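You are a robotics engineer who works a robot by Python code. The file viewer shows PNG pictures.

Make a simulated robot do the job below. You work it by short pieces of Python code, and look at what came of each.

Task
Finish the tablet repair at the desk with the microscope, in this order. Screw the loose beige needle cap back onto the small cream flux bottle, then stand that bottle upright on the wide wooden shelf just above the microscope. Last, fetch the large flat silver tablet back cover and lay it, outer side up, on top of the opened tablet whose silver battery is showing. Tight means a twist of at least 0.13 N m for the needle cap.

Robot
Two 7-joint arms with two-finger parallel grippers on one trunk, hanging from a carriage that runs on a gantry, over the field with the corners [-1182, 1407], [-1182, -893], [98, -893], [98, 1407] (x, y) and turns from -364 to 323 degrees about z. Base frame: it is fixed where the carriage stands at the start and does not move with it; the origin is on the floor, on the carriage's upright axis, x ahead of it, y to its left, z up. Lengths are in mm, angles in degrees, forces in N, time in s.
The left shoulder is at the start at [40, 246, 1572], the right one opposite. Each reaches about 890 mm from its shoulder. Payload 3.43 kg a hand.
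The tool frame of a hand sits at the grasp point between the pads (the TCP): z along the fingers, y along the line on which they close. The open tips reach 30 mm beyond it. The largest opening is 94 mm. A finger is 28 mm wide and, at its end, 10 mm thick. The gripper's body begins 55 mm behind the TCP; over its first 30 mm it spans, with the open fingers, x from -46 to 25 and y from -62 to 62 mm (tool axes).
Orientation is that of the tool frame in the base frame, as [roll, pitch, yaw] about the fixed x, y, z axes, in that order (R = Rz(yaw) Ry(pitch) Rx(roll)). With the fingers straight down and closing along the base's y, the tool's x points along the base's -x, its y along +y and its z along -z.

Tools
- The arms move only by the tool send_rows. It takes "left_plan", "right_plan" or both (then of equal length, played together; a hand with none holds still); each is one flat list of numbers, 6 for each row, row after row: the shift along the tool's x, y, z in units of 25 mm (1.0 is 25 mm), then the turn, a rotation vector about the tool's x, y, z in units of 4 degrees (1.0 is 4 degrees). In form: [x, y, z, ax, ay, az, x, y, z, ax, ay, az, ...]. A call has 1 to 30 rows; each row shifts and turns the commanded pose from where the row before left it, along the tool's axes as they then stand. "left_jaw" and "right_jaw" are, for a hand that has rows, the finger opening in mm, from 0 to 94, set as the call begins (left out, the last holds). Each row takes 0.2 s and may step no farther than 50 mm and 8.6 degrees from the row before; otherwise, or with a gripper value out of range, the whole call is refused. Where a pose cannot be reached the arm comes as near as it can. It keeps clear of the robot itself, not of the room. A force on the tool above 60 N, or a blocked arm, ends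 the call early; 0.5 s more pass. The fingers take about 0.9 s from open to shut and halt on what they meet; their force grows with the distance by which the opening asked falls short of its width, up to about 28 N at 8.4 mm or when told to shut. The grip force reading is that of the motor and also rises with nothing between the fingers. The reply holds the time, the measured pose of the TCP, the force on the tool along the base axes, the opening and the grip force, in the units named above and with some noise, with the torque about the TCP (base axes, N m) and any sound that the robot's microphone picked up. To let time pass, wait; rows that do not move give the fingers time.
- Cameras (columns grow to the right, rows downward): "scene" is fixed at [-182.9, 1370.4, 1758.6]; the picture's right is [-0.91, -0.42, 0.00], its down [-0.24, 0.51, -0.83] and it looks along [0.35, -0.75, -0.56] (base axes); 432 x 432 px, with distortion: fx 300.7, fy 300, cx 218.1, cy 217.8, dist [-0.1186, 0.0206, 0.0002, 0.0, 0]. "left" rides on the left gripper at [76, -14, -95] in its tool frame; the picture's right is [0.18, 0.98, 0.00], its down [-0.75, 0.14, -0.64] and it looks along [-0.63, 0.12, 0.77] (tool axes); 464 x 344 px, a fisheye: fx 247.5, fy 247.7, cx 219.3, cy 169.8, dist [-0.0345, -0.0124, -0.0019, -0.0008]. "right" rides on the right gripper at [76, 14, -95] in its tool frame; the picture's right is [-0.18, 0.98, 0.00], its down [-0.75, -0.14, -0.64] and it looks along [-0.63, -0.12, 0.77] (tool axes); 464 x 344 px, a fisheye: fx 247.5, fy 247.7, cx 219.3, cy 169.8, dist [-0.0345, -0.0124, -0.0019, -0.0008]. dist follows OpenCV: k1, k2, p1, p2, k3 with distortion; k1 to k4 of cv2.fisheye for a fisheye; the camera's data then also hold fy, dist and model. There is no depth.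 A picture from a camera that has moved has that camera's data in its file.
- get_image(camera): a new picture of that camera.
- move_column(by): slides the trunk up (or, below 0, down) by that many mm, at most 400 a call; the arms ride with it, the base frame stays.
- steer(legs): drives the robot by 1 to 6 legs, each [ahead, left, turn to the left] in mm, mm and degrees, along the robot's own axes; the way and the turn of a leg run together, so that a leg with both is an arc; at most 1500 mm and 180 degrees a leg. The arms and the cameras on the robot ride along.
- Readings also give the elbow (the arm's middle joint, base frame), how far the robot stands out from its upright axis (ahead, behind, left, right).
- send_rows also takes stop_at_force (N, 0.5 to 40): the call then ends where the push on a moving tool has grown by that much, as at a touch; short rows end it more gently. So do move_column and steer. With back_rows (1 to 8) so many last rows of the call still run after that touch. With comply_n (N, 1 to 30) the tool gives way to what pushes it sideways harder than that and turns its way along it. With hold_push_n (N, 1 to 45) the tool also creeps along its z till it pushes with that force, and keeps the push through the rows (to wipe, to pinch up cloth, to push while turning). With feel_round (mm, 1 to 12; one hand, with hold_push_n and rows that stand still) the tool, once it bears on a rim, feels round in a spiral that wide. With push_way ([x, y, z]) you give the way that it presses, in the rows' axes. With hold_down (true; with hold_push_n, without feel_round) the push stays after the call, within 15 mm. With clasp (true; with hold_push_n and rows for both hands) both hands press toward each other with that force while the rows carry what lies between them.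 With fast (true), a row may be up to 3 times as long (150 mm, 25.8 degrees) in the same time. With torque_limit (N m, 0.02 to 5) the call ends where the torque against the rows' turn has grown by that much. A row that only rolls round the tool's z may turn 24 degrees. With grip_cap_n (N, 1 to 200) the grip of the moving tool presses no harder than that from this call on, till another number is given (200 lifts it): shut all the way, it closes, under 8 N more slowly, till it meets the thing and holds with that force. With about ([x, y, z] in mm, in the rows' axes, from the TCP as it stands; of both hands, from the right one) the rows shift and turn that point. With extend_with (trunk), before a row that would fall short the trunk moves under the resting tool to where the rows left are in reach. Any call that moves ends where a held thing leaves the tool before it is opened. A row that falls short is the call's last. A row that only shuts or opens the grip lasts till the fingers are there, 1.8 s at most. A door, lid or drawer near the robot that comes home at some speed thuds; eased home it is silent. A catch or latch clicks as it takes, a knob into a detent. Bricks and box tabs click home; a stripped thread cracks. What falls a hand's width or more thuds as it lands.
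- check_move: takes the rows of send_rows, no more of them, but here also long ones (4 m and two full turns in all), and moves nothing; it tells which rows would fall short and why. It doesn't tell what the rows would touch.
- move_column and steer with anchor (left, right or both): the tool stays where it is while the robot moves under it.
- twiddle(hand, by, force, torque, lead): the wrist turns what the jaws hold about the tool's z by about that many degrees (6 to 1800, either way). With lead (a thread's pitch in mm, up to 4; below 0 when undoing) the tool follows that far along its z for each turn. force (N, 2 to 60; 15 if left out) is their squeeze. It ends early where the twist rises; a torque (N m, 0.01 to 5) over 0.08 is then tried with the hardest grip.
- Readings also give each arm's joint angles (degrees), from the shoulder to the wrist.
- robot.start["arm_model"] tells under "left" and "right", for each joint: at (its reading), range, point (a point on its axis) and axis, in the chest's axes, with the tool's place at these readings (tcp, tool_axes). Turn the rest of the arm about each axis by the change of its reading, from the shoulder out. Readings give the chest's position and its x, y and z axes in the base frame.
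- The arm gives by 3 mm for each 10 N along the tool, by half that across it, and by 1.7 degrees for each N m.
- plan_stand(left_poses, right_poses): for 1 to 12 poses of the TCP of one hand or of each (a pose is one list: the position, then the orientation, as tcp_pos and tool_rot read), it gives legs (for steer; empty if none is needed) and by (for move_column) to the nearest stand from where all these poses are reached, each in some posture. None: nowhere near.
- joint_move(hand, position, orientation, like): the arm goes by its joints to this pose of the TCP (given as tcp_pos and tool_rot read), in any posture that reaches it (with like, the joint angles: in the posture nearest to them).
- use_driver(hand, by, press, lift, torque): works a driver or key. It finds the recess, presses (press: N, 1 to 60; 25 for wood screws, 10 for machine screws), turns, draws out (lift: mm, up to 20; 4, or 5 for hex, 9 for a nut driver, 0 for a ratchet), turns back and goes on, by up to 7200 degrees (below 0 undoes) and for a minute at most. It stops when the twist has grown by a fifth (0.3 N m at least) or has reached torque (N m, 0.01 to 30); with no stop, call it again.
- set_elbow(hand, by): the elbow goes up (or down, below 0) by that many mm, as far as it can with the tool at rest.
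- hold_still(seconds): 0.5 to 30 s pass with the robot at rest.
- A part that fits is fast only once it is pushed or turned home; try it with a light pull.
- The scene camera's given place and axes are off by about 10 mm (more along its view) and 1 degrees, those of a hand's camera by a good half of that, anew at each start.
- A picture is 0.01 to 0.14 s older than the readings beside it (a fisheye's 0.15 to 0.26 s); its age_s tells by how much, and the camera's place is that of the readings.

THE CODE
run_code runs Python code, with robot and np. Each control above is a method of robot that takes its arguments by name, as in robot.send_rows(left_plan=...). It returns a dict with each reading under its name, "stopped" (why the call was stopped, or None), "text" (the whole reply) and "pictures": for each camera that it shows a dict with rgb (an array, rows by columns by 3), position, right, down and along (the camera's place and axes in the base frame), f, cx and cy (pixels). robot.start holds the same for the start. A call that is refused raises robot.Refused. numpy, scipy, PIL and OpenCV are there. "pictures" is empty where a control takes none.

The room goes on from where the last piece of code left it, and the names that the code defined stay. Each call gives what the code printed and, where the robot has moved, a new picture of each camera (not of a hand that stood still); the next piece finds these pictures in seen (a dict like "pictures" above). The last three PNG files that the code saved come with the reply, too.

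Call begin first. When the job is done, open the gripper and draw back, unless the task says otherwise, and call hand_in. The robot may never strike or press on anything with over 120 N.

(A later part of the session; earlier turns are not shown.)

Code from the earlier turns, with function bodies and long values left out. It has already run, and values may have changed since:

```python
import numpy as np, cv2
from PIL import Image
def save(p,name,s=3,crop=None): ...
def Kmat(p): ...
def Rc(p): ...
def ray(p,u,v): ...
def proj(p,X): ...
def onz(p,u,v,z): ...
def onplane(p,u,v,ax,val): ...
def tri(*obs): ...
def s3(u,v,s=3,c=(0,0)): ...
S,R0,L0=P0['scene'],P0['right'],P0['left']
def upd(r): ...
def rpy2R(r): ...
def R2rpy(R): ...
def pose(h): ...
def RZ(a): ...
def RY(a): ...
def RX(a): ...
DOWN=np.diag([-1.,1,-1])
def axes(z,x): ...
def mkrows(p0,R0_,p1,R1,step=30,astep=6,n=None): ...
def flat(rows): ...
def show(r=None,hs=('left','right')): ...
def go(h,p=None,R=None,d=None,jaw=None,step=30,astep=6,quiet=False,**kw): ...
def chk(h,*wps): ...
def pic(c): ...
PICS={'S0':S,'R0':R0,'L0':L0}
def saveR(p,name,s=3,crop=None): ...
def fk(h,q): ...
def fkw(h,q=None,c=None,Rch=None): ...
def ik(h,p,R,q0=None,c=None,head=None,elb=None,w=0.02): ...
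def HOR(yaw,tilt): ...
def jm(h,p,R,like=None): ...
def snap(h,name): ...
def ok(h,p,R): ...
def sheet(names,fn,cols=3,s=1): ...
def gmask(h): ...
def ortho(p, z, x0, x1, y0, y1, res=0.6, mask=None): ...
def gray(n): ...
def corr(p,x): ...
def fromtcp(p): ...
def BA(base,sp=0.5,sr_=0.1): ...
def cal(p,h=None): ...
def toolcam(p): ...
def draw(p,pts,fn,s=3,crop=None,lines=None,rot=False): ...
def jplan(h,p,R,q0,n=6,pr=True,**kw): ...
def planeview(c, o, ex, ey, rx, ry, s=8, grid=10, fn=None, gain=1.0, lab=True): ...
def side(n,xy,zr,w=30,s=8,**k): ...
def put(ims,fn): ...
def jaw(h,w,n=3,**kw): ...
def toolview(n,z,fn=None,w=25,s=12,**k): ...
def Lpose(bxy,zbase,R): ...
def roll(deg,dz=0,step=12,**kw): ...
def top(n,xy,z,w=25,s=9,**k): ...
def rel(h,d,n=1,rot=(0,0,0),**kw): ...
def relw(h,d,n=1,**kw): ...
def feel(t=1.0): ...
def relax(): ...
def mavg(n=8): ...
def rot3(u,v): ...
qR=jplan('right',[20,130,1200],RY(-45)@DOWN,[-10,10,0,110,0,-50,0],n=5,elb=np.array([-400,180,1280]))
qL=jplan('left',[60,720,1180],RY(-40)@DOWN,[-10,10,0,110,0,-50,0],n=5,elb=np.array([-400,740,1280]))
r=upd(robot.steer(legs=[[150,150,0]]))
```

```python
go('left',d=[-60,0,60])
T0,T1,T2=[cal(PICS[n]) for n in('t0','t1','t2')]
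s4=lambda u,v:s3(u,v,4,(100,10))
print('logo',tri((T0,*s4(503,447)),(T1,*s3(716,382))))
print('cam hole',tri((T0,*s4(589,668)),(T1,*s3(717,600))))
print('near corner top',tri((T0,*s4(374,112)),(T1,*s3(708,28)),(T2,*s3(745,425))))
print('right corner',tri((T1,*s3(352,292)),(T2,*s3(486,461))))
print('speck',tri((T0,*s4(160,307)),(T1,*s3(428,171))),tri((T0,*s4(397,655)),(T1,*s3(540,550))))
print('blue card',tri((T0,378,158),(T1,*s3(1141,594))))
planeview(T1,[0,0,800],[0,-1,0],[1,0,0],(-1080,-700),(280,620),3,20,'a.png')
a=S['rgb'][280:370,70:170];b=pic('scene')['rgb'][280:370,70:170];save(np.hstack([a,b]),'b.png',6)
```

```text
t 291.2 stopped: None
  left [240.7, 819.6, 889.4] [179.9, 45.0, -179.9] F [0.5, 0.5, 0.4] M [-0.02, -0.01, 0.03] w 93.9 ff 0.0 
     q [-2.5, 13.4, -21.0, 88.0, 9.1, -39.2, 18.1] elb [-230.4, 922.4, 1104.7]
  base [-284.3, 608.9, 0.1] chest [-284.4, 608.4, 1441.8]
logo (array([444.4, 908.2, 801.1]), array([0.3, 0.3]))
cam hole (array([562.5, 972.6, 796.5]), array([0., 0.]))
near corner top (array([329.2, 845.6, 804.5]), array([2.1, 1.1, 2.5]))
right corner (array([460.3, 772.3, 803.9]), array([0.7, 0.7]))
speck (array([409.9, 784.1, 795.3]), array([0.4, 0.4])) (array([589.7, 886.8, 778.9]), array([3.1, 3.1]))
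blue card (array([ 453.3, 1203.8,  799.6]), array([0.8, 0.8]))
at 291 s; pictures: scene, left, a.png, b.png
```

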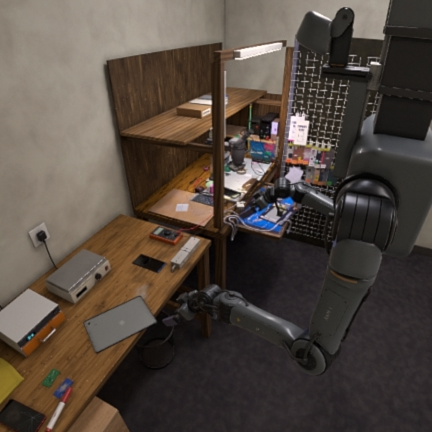

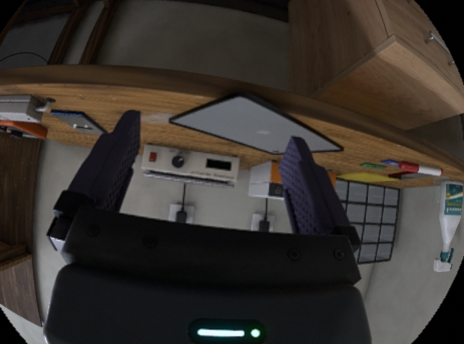

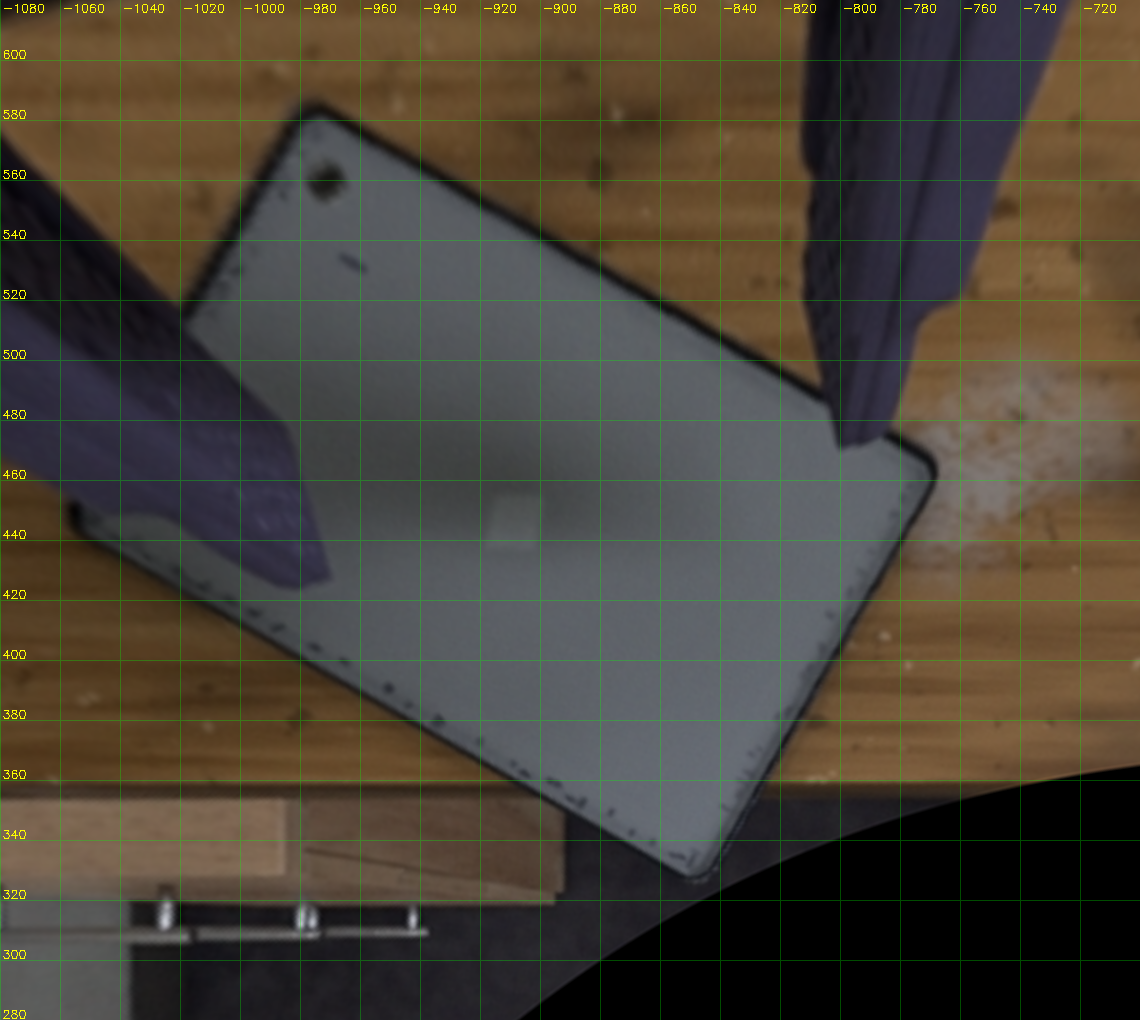

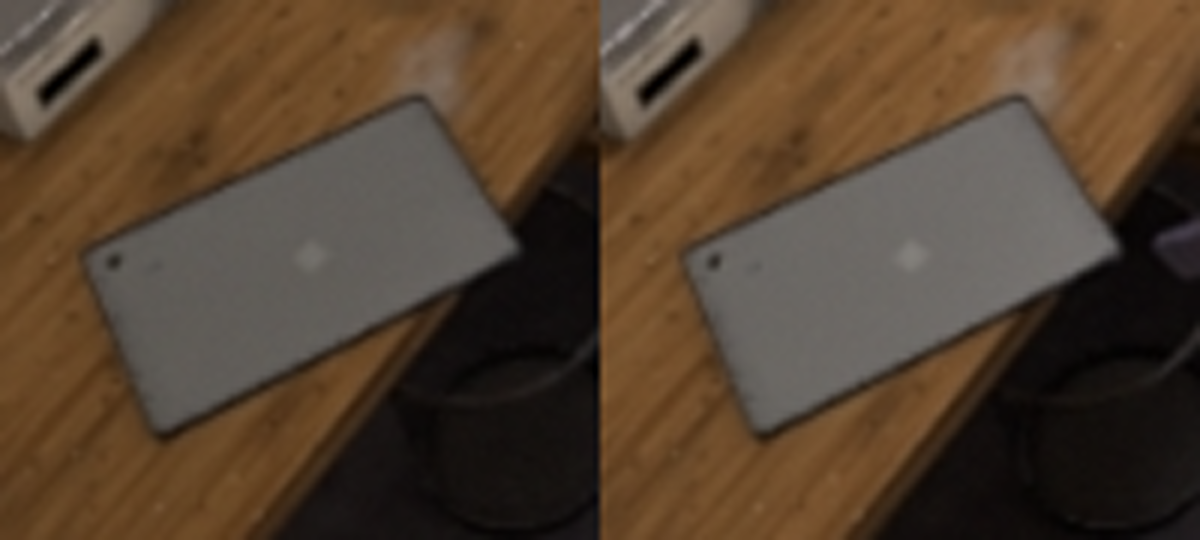

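```python
planeview(cal(PICS['cl7']),[0,0,728],[0,-1,0],[1,0,0],(0,400),(0,280),3.5,20,'a.png',gain=1.3)
planeview(cal(PICS['cr5']),[0,0,728],[0,-1,0],[1,0,0],(0,400),(0,280),3.5,20,'b.png',gain=1.3)
save(np.hstack([PICS['cl5']['rgb'][0:170,90:400][::-1,::-1]]),'c.png',4.5)
```

```text
at 291 s; pictures: a.png, b.png, c.png
```

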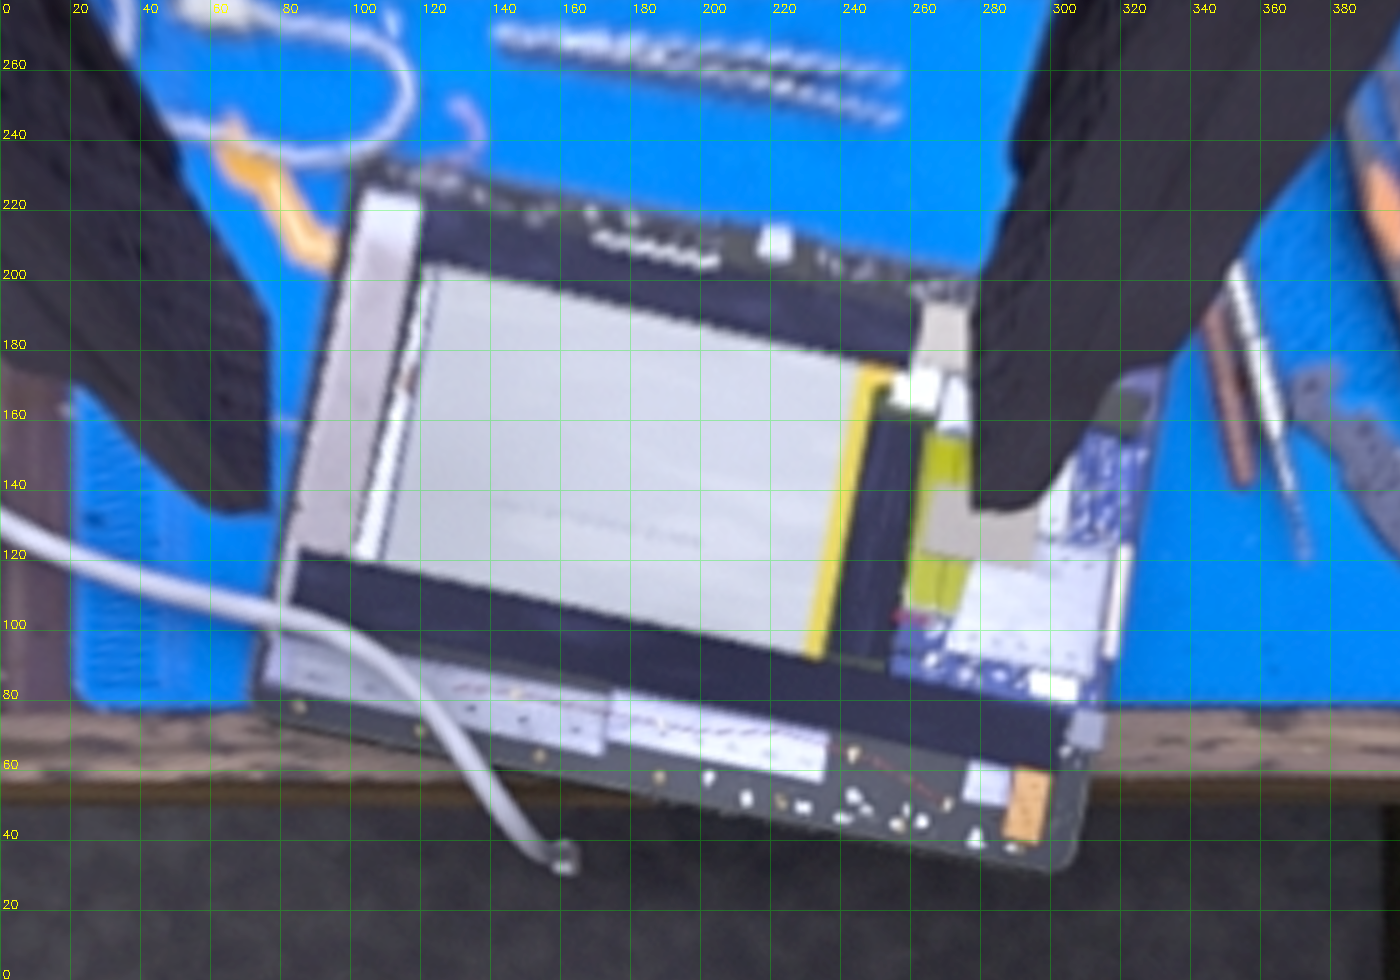

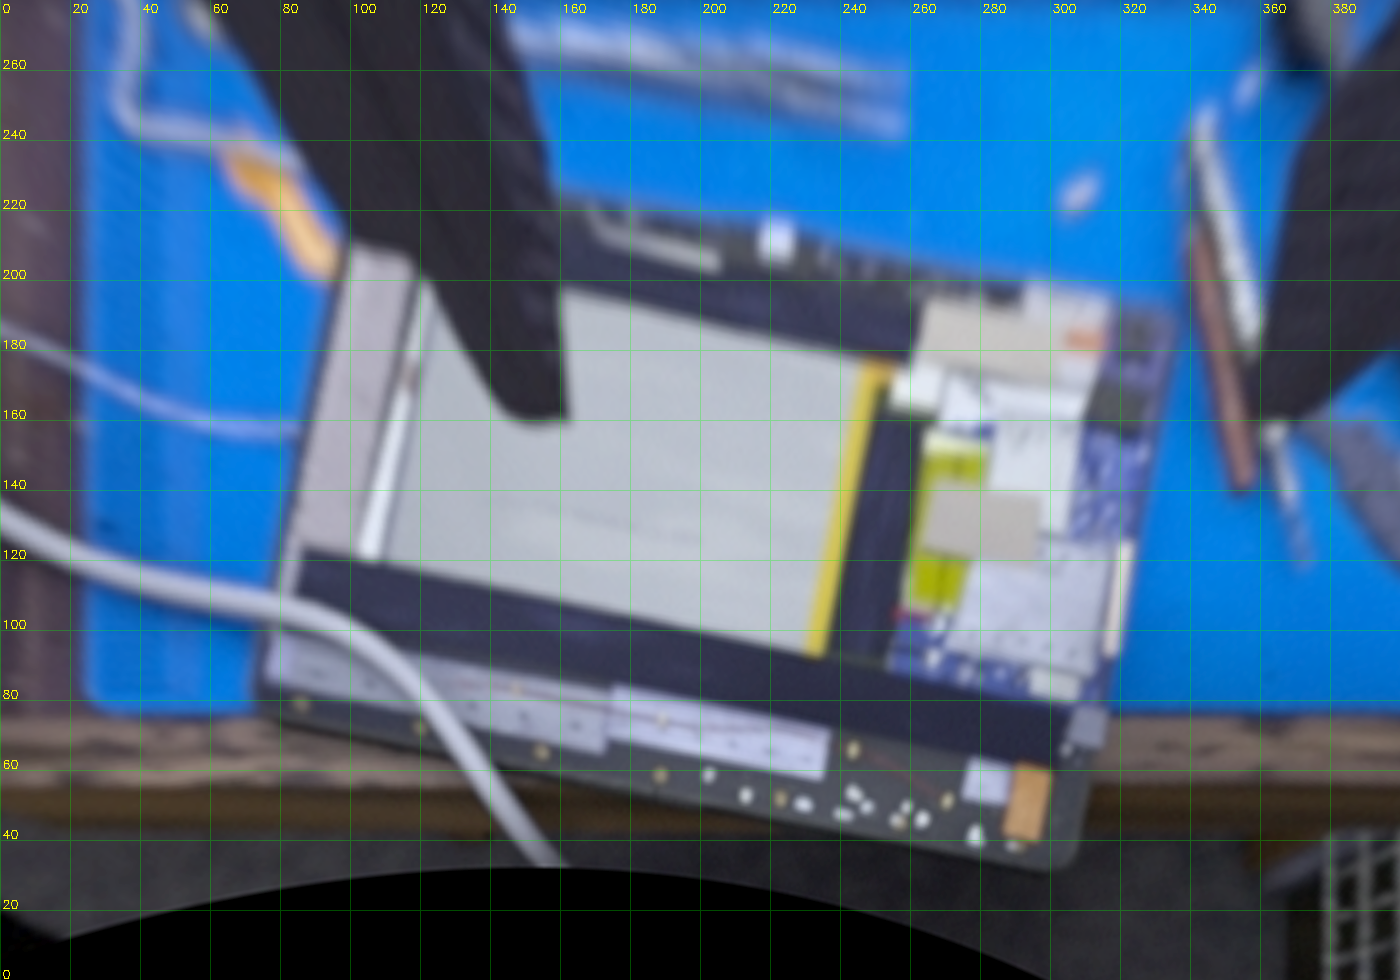

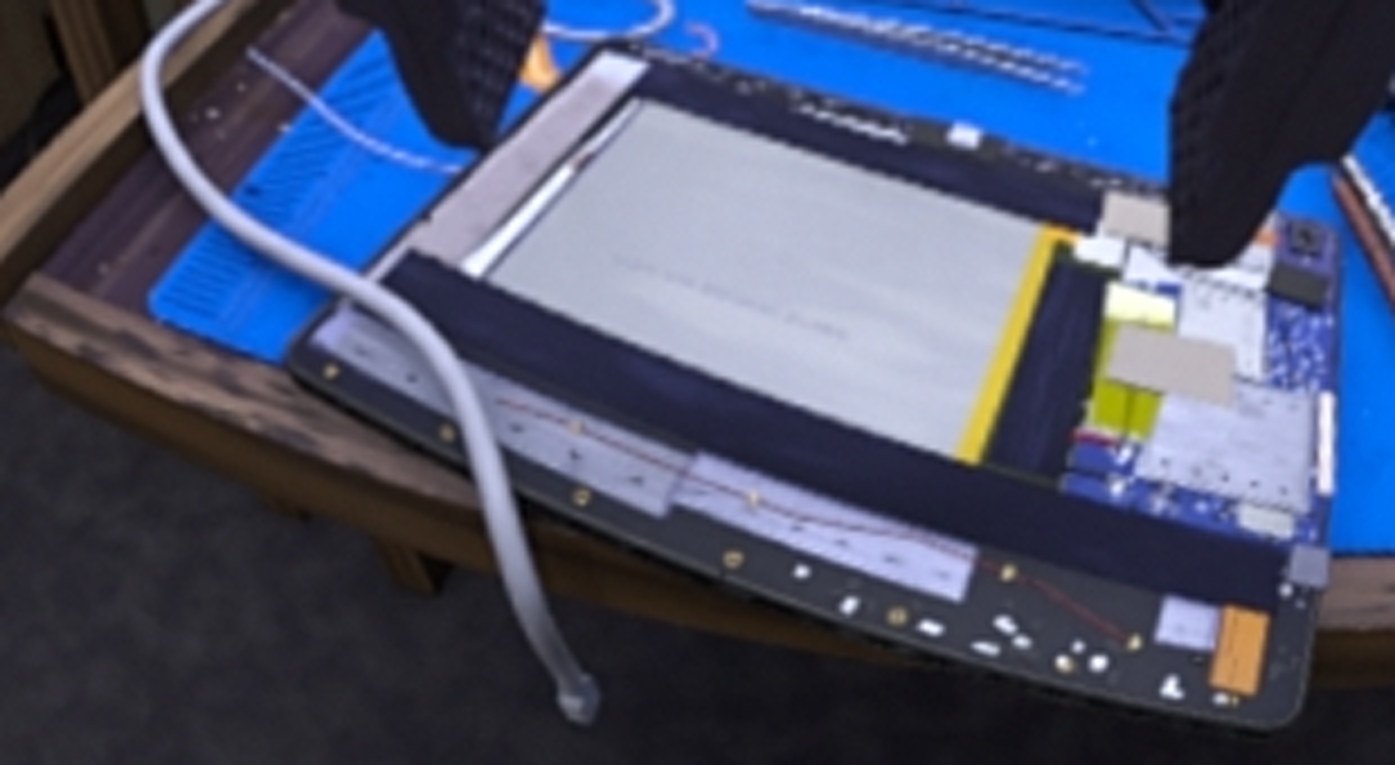

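```python
def PIN(yaw,tilt=0): return RZ(yaw)@RY(tilt)@axes([1,0,0],[0,1,0])
go('left',[130,860,1090],RY(-40)@DOWN)
qR=jplan('right',[180,400,1010],PIN(15),[-15,10,0,95,0,0,-90],n=5,elb=np.array([-320,300,1100]))
for c in([-300,1000,1250],[-330,960,1220]):
    q,e,pts=ik('right',np.array([322,846,800.]),PIN(15),q0=qR,c=np.array(c,float),head=0);print(q,e,pts[3]-c)
for c,hd in(([-560,-220,1200],15),([-520,-200,1250],0),([-520,-250,1250],20)):
    q,e,pts=ik('right',np.array([5,-325,731.]),PIN(34),q0=qR,c=np.array(c,float),head=hd);print(q,e,pts[3])
```

```text
t 293.5 stopped: None
  left [129.7, 860.4, 1090.3] [179.6, 40.0, 179.8] F [0.4, -0.2, 0.0] M [0.01, -0.02, -0.01] w 93.9 ff 0.0 
     q [-19.2, 2.6, 5.7, 134.8, -23.4, -74.7, 21.8] elb [-325.9, 870.6, 1109.4]
  base [-284.3, 609.0, 0.1] chest [-284.6, 608.5, 1441.5]
goal [  55.3   34.8 -147.    73.9   84.   -18.1 -172. ] 86.8
 elb [-309.2  337.3 1108.4] wr [  34.3  280.3 1164.2] tcp [ 169.   280.8 1030.2] [ 180.    45.2 -179.8]
 elb [-205.   312.  1107.4] wr [ 117.   464.6 1173.9] tcp [ 271.6  519.  1077.9] [-131.9   40.8 -101. ]
 elb [-120.6  280.7 1135.3] wr [  83.6  572.4 1115.8] tcp [ 243.1  641.7 1039.3] [-114.2  -10.5  -61.8]
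 elb [ -58.7  237.1 1185.4] wr [  42.8  505.7 1011.5] tcp [214.6 573.  966. ] [-156.1  -74.8   -3.3]
 elb [ -22.6  183.2 1255.9] wr [ 46.7 294.8 982.9] tcp [214.5 383.9 983.8] [ 89.7 -20.8 118.1]
[  60.    17.1 -147.    55.7   66.4  -41.6 -172. ] 13.49043192955814 [ 311.6 -329.6 -187.2]
[  66.2   14.  -147.    59.8   60.1  -46.3 -172. ] 5.556544899629122 [ 333.9 -311.5 -158.5]
[  49.4   29.2 -147.    53.7   84.   -23.5 -172. ] 38.21334445122909 [-212.3 -537.2  982. ]
[  42.3   14.4 -147.    36.2   78.2  -19.6 -172. ] 13.531416432614202 [-275.8 -513.7  986.4]
[  40.    24.9 -147.    45.5   84.   -30.8 -172. ] 44.428341158721786 [-183.6 -524.9  992.2]
at 293 s; pictures: scene, left
```

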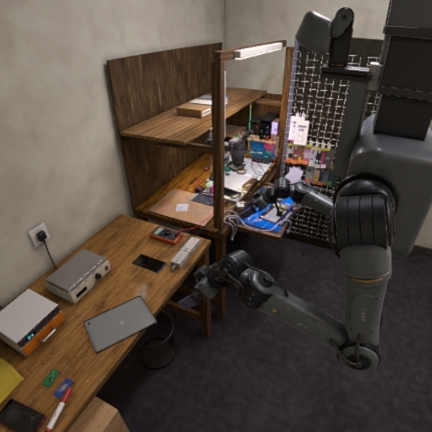

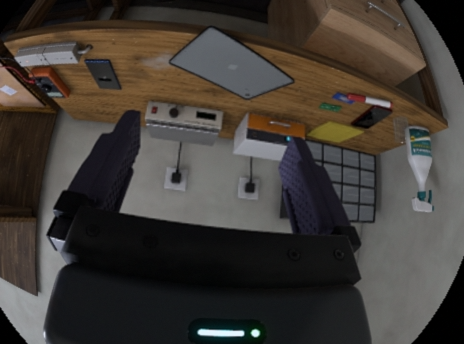

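```python
qR=jplan('right',[200,400,1010],PIN(15),[-15,10,0,95,0,0,100],n=5,elb=np.array([-320,300,1100]))
for c in([-300,1000,1250],[-330,960,1220]):
    q,e,pts=ik('right',np.array([322,846,800.]),PIN(15),q0=qR,c=np.array(c,float),head=0);print(q,e,pts[3]-c)
for c,hd in(([-560,-220,1200],15),([-520,-200,1250],0),([-520,-250,1250],20)):
    q,e,pts=ik('right',np.array([5,-325,731.]),PIN(34),q0=qR,c=np.array(c,float),head=hd);print(q,e,pts[3])
```

```text
goal [-19.4  11.1  -6.3  98.5  -5.3  13.   97.1] 0.0
 elb [-309.2  337.3 1108.4] wr [  34.3  280.3 1164.2] tcp [ 169.   280.8 1030.2] [ 180.    45.2 -179.8]
 elb [-313.  328. 1110.] wr [  41.5  297.8 1128.3] tcp [ 198.7  319.7 1023.9] [145.8  48.4 145.7]
 elb [-317.1  318.7 1112. ] wr [  41.4  316.3 1090. ] tcp [ 214.   352.5 1019.2] [117.8  36.9 119.4]
 elb [-321.4  309.6 1114.3] wr [  33.1  334.5 1050.2] tcp [ 214.4  378.9 1014.7] [101.4  19.  107.5]
 elb [-326.   300.4 1117. ] wr [  16.5  350.8 1010. ] tcp [ 200.  400. 1010.] [ 90.  -0. 105.]
[  5.    3.8 -10.9  72.1  -4.5  14.   93.6] 0.006431030385849401 [ 100.2 -262.9 -334.4]
[  9.5  -0.1 -12.5  71.2  -2.7   9.6  91.5] 0.006253868556904834 [ 125.8 -238.7 -329.2]
[-11.1  16.1  -5.4  84.4 -10.7  20.8 101. ] 0.004489268392007091 [-465.  -543.7  873.7]
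[  0.3  13.2 -18.7  67.7 -16.6  28.6  94.9] 0.012054194985821725 [-448.9 -513.7  918. ]
[-16.3  12.4  -5.4  80.3  -5.9  28.2  97.5] 0.006223063073254768 [-433.7 -554.8  923. ]
at 293 s; pictures: none, as the robot has not moved
```

```python
jm('right',[200,400,1010],PIN(15),qR)
r=upd(robot.steer(legs=[[-20,380,0]]))
r=upd(robot.move_column(by=-190));show(r)
go('right',[230,821,802],PIN(15),jaw=40)
snap('right','p0')
```

```text
t 295.7 stopped: None
  right [200.4, 400.7, 1010.6] [89.9, 0.1, 104.7] F [-0.2, -0.3, 0.0] M [-0.02, 0.0, -0.02] w 93.9 ff 0.1 
     q [-19.5, 9.6, -4.8, 98.4, -7.1, 12.9, 95.8] elb [-327.5, 309.9, 1117.9]
  base [-284.3, 608.9, 0.1] chest [-284.5, 608.5, 1441.6]
t 301.3 stopped: None
  left [110.0, 1242.0, 901.0] [179.6, 40.0, 179.9] F [-0.2, 0.5, 0.0] M [0.01, -0.03, -0.03] w 93.9 ff 0.0 
     q [-19.2, 2.8, 5.7, 135.0, -23.3, -74.7, 22.0] elb [-345.8, 1256.4, 922.4]
  right [179.9, 783.2, 819.7] [89.9, 0.2, 104.7] F [-0.3, 0.5, 0.0] M [0.01, 0.01, 0.0] w 93.9 ff 0.1 
     q [-19.5, 9.5, -4.9, 98.5, -7.1, 12.8, 95.7] elb [-348.6, 689.0, 922.9]
  base [-305.6, 990.0, -0.3] chest [-304.5, 990.2, 1251.4]
t 302.8 stopped: None
  right [229.1, 820.4, 802.6] [89.7, 0.1, 105.4] F [0.9, -0.1, 0.1] M [0.0, -0.01, 0.0] w 39.5 ff 0.1 
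     q [-10.0, 5.7, -8.2, 87.8, -6.3, 13.5, 92.6] elb [-293.3, 715.1, 910.9]
  base [-305.6, 990.0, -0.3] chest [-304.3, 989.9, 1251.4]
at 303 s; pictures: scene, right, left
```

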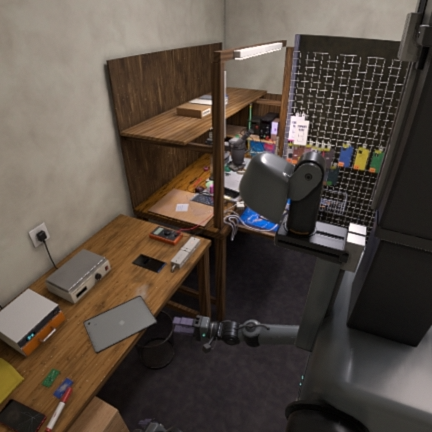

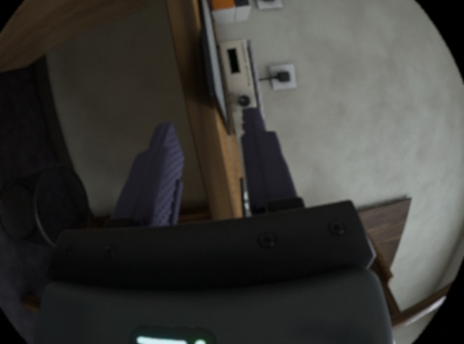

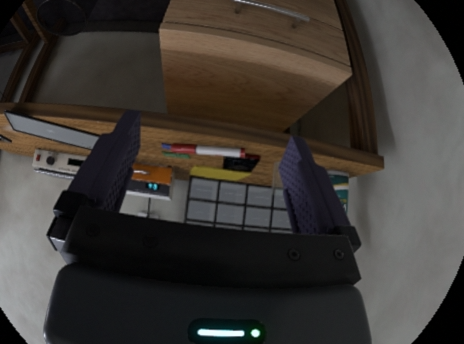

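```python
go('right',[270,832,781],PIN(15),quiet=True);snap('right','p1')
go('right',[270,832,745],PIN(15),quiet=True);snap('right','p2')
go('right',[270,832,802],PIN(15),quiet=True);snap('right','p3')
ims=[side(n,[330,847],(770,830),80,8,gain=1.8,grid=10) for n in('p1','p2','p3')]
Image.fromarray(np.vstack(ims)).save('a.png')
```

```text
view dir [0.984, -0.179, 0.0] right [-0.179, -0.984, 0.0] cam [157.5 878.3 801.7]
view dir [0.985, -0.173, 0.0] right [-0.173, -0.985, 0.0] cam [158.3 877.1 761.8]
view dir [0.986, -0.17, 0.0] right [-0.17, -0.986, 0.0] cam [156.9 876.8 822.5]
at 307 s; pictures: scene, right, a.png
```

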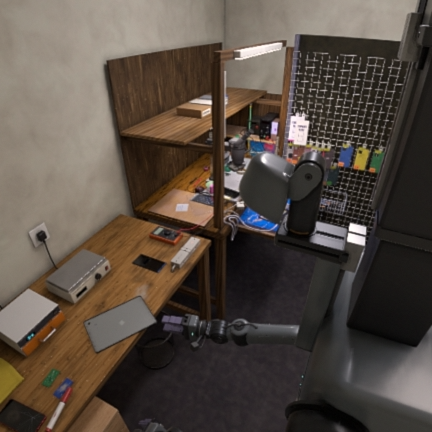

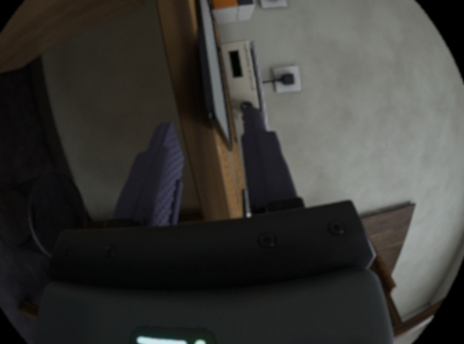

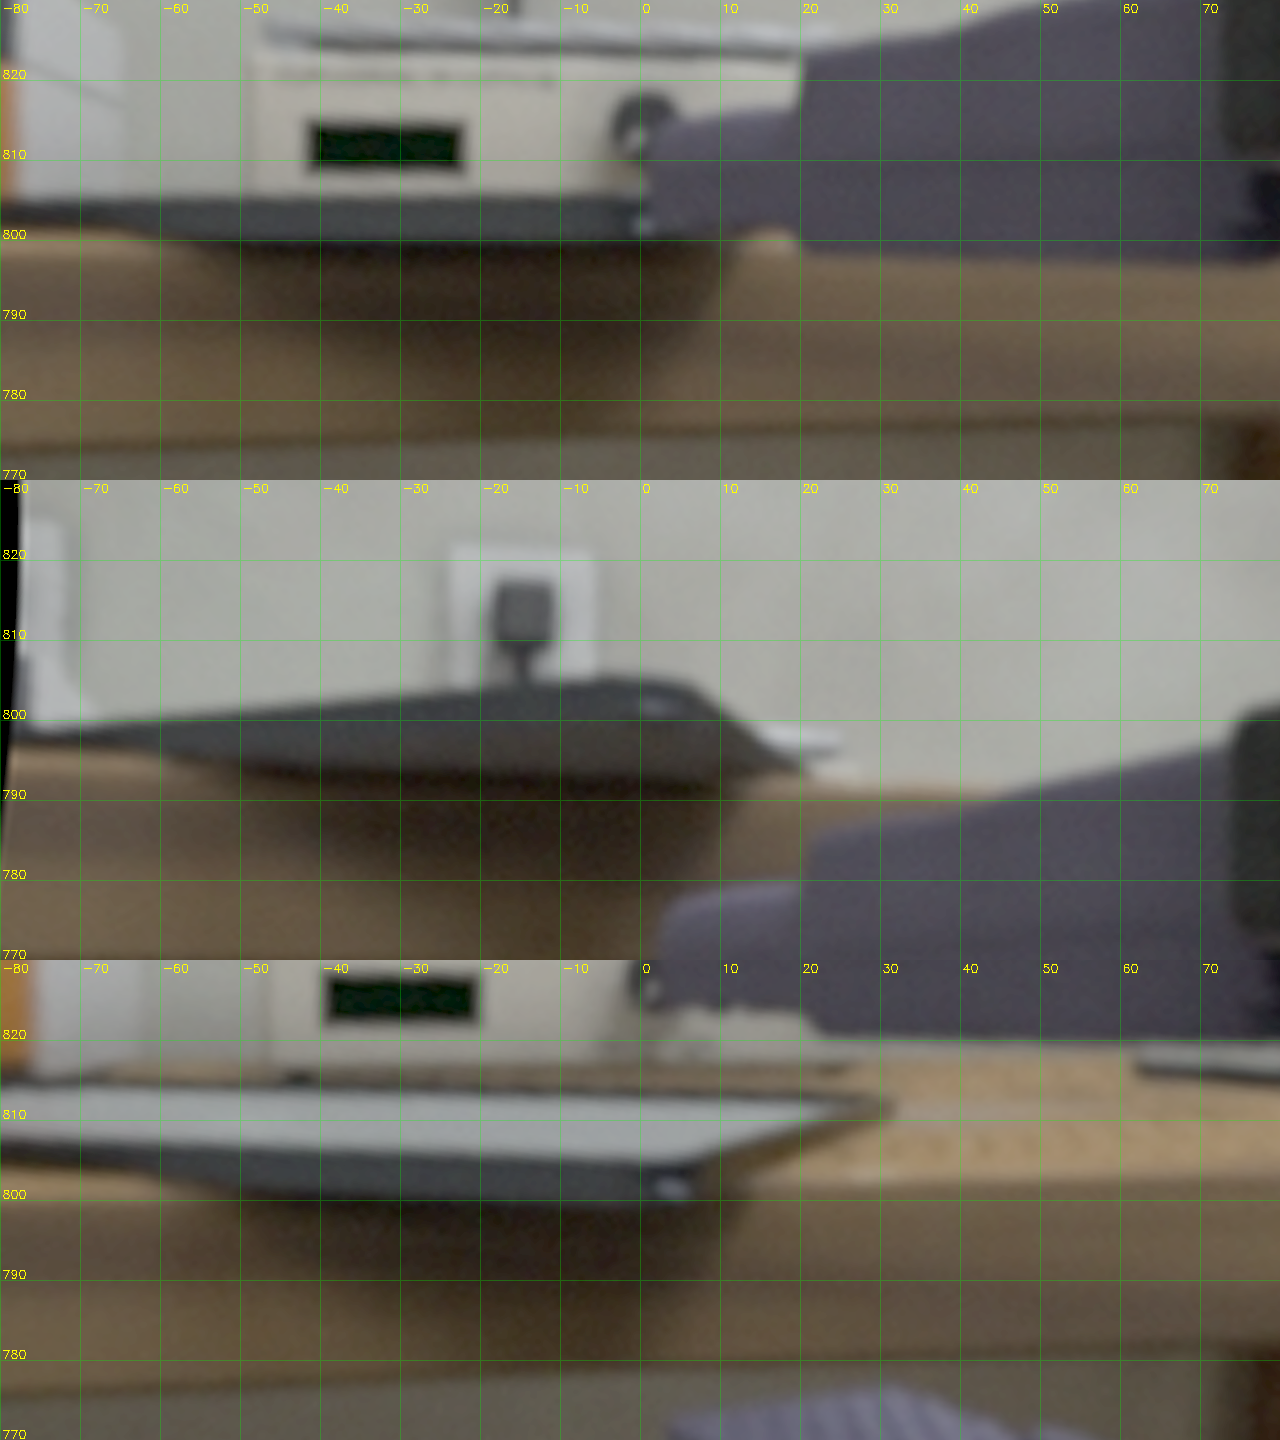

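```python
d15=RZ(15)@[1,0,0]
pA=np.array([323,846.7,803])
go('right',pA-d15*40,PIN(15),jaw=28,quiet=True)
go('right',pA-d15*8,PIN(15),step=5,stop_at_force=3)
r=go('right',pA+d15*7,PIN(15),step=0.8,stop_at_force=2.2)
snap('right','p4')
side('p4',[340,851],(770,830),80,8,gain=1.8,grid=10,fn='a.png');
```

```text
t 310.2 stopped: None
  right [314.7, 844.4, 801.6] [90.1, 0.0, 105.0] F [0.2, 0.1, -0.1] M [-0.03, 0.0, -0.03] w 27.6 ff 0.0 
     q [4.6, 2.2, -10.1, 72.5, -5.2, 13.6, 91.7] elb [-207.6, 733.0, 914.0]
  base [-305.6, 990.0, -0.3] chest [-304.6, 989.8, 1251.6]
t 314.3 stopped: stopped in row 18 (right hand): the force on the tool changed by as much as was asked; the commanded pose now lies on the row's line, as far along as the tool got
  right [326.5, 848.4, 803.0] [90.1, 0.0, 104.9] F [-0.1, -0.1, -0.2] M [0.0, 0.0, -0.05] w 27.6 ff 0.1 
     q [6.6, 1.7, -10.1, 70.4, -5.2, 13.7, 91.5] elb [-197.0, 735.8, 918.9]
  base [-305.6, 990.0, -0.3] chest [-304.6, 989.9, 1251.6]
view dir [0.946, -0.326, 0.0] right [-0.326, -0.946, 0.0] cam [213.9 894.4 822.3]
at 315 s; pictures: scene, right, a.png
```

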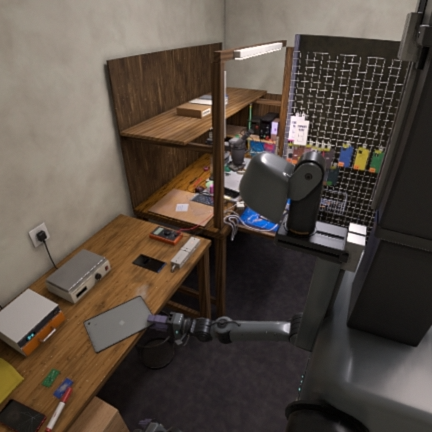

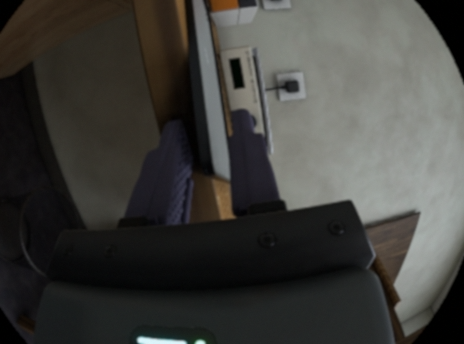

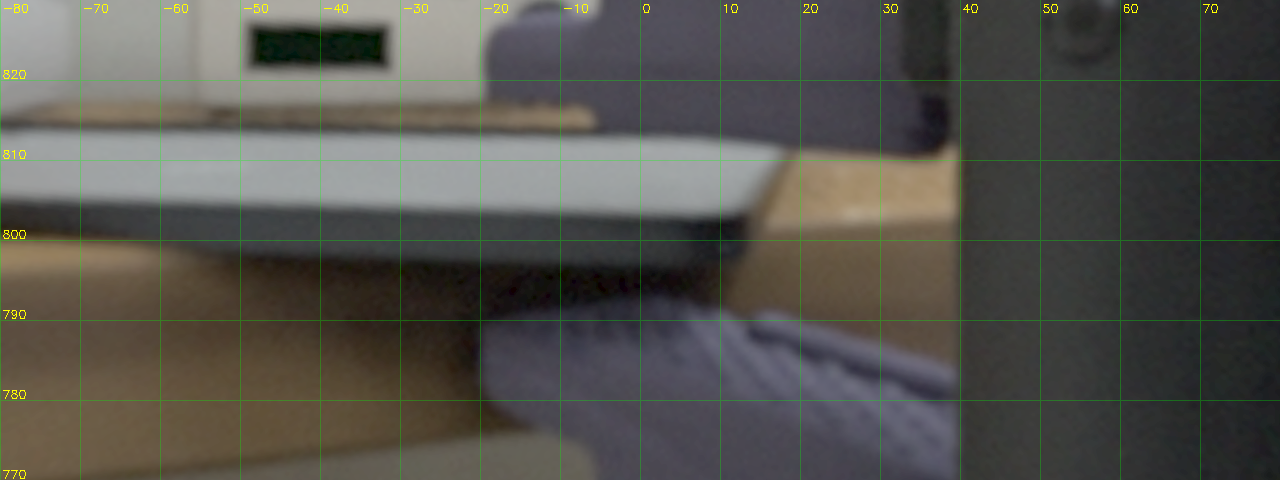

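```python
rel('right',[0,0,-1.5])
jaw('right',12,3)
jaw('right',0,5,grip_cap_n=200);feel()
pP_,RP_=pose('right');snap('right','p5')
go('right',d=[0,0,12],step=2);mavg(4)
snap('right','p6')
Image.fromarray(np.vstack([side(n,[340,851],(780,840),80,8,gain=1.8,grid=10) for n in('p5','p6')])).save('a.png')
```

```text
t 315.3 stopped: None
  right [324.1, 848.7, 804.1] [90.1, 0.0, 105.0] F [-0.4, -0.9, 0.5] M [0.01, 0.03, -0.01] w 27.6 ff 0.1 
     q [6.4, 1.7, -10.1, 70.6, -5.2, 13.6, 91.5] elb [-195.7, 738.8, 917.6]
  base [-305.6, 990.0, -0.3] chest [-304.5, 989.9, 1251.6]
t 316.7 stopped: None
  right [325.7, 847.1, 804.0] [90.1, 0.0, 105.0] F [-0.2, 0.7, -0.1] M [-0.01, -0.01, 0.04] w 11.8 ff 0.0 
     q [6.4, 1.8, -10.0, 70.5, -5.3, 13.7, 91.6] elb [-197.7, 738.9, 917.4]
  base [-305.6, 990.0, -0.3] chest [-304.5, 989.9, 1251.6]
t 318.3 stopped: None
  right [325.4, 847.1, 804.2] [90.1, 0.1, 105.1] F [-0.1, 0.2, -0.2] M [-0.07, 0.07, -0.04] w 5.7 ff 28.1 
     q [6.3, 1.8, -10.0, 70.8, -5.3, 13.3, 91.6] elb [-194.9, 738.2, 916.6]
  base [-305.6, 990.0, -0.3] chest [-304.6, 989.9, 1251.6]
R F [0.6, -0.2, 0.7] M [-0.01, 0.1, 0.0] | L F [-0.6, 0.1, 0.0] M [0.0, 0.0, -0.01] z [325.4, 847.1, 804.3] [108.9, 1241.5, 900.6]
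t 321.5 stopped: None
  right [324.6, 847.7, 815.9] [90.1, 0.1, 105.1] F [1.0, 0.2, -0.9] M [-0.04, 0.12, 0.0] w 5.7 ff 28.1 
     q [5.6, 1.9, -9.8, 73.6, -5.4, 11.2, 91.7] elb [-201.0, 737.4, 916.6]
  base [-305.6, 990.0, -0.3] chest [-304.6, 989.9, 1251.6]
R [-0.055, 0.108, -0.002, -0.025, 0.1, -0.425] 
L [-0.005, 0.018, 0.01, 0.275, -0.05, 0.45]
view dir [0.95, -0.312, 0.0] right [-0.312, -0.95, 0.0] cam [212.7 892.8 823.4]
view dir [0.95, -0.314, 0.0] right [-0.314, -0.95, 0.0] cam [211.8 893.4 835. ]
at 324 s; pictures: scene, right, a.png
```

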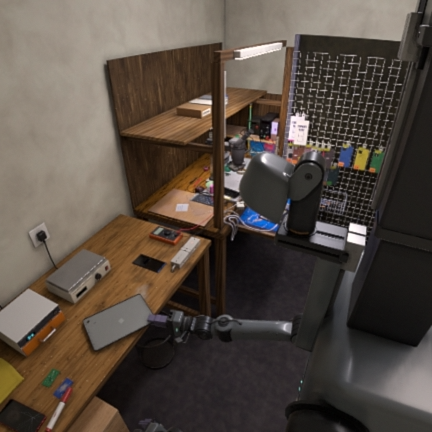

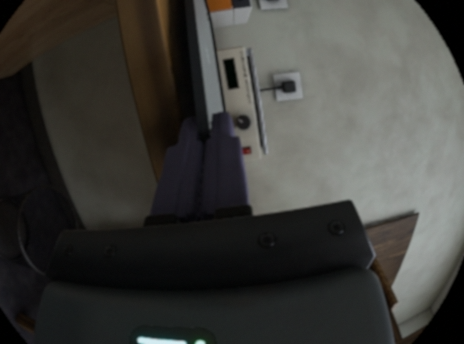

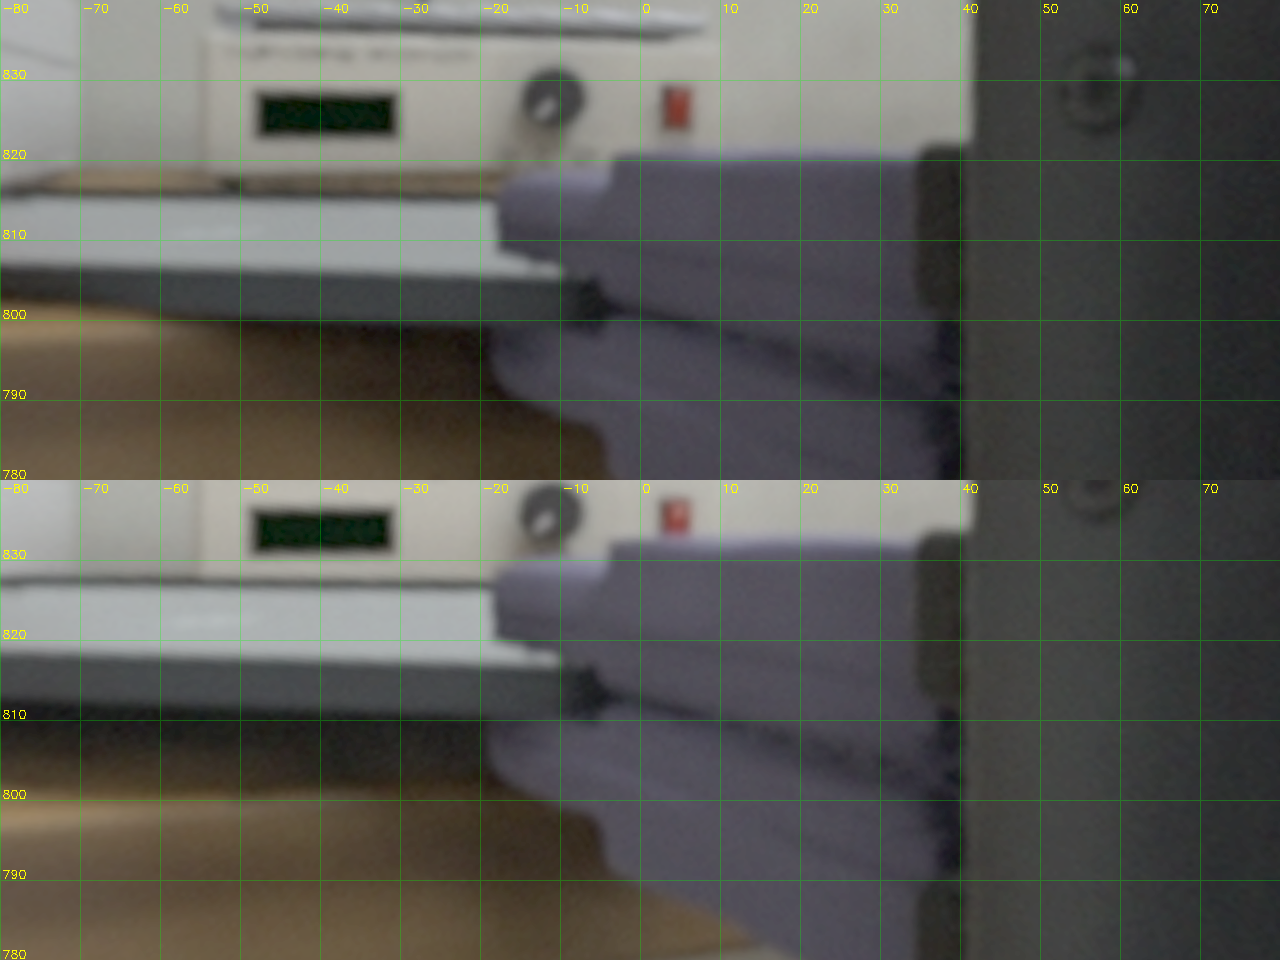

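```python
CV0=np.array([[324,847,802.3],[464,766,802.3],[588,978,802.3],[448,1058,802.3]])
CV_in=(CV0+[0,0,1.8]-pP_)@RP_
go('right',d=[0,0,70],step=10,quiet=True)
go('right',d=[-120,-30,0],step=15)
r=upd(robot.steer(legs=[[-250,0,0]]));show(r,('right',))
r=upd(robot.steer(legs=[[0,-600,0]]));show(r,('right',))
```

```text
t 328.1 stopped: None
  right [202.6, 817.3, 885.5] [89.9, 0.1, 105.0] F [-0.8, 0.0, -0.8] M [-0.02, 0.11, 0.01] w 5.7 ff 28.0 
     q [-17.0, 6.6, -7.0, 107.2, -6.3, 1.0, 94.1] elb [-332.9, 710.9, 921.4]
  base [-305.6, 990.0, -0.3] chest [-304.6, 989.8, 1251.9]
t 330.2 stopped: None
  right [-48.2, 817.9, 885.3] [90.0, 0.1, 105.0] F [0.0, -1.4, -0.9] M [-0.07, 0.12, 0.03] w 5.7 ff 28.4 
     q [-17.0, 6.5, -7.0, 107.2, -6.3, 1.0, 94.1] elb [-586.2, 710.0, 919.6]
  base [-558.1, 989.8, 0.2] chest [-557.6, 989.0, 1251.6]
t 334.0 stopped: None
  right [-46.5, 220.3, 885.6] [89.9, 0.1, 105.0] F [0.0, -0.1, 0.1] M [-0.08, 0.14, 0.02] w 5.7 ff 27.7 
     q [-17.0, 6.6, -7.0, 107.2, -6.3, 1.0, 94.1] elb [-584.6, 112.3, 918.3]
  base [-557.1, 391.6, 0.2] chest [-556.6, 391.9, 1252.2]
at 334 s; pictures: scene, right, left
```

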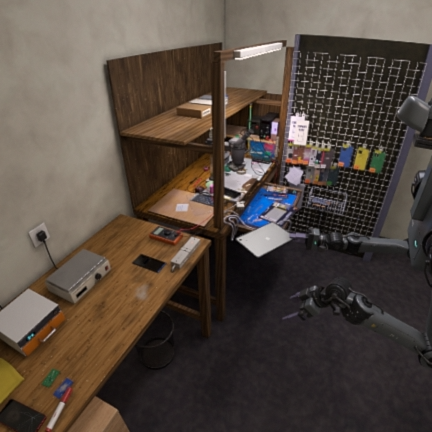

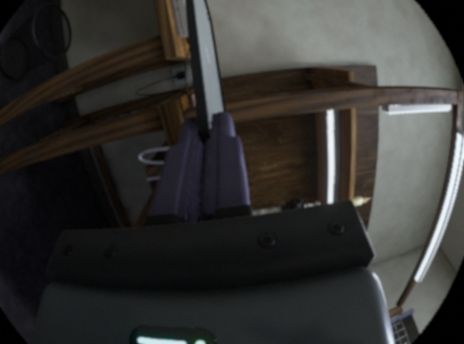

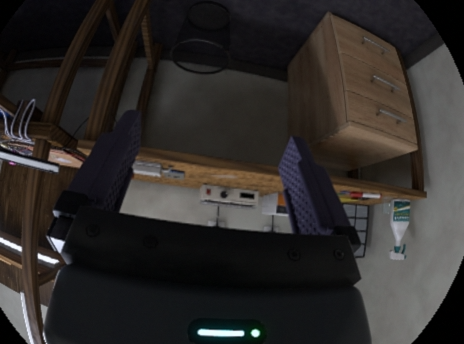

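```python
r=upd(robot.steer(legs=[[0,-580,0]]));show(r)
ims=[]
for z in (728,734,740):
    row=[planeview(cal(PICS[n]),[0,0,z],[0,-1,0],[1,0,0],(30,180),(20,150),2.6,20,gain=1.2) for n in('cl1','cl8','cr5','cl5')]
    ims.append(np.hstack(row))
Image.fromarray(np.vstack(ims)).save('a.png')
```

```text
t 337.8 stopped: None
  left [-141.4, 66.1, 901.1] [179.6, 40.0, 179.7] F [0.3, 0.2, -0.9] M [0.0, 0.02, 0.04] w 93.9 ff 0.1 
     q [-19.2, 3.0, 5.5, 134.8, -23.2, -74.6, 22.1] elb [-598.3, 81.9, 922.6]
  right [-46.3, -356.4, 884.9] [89.9, 0.1, 104.9] F [-0.6, 0.5, -0.6] M [-0.05, 0.11, 0.02] w 5.7 ff 28.6 
     q [-17.0, 6.6, -7.0, 107.2, -6.3, 1.0, 94.1] elb [-583.5, -465.5, 917.8]
  base [-554.5, -183.8, 0.1] chest [-557.3, -184.0, 1252.2]
at 338 s; pictures: scene, right, left, a.png
```

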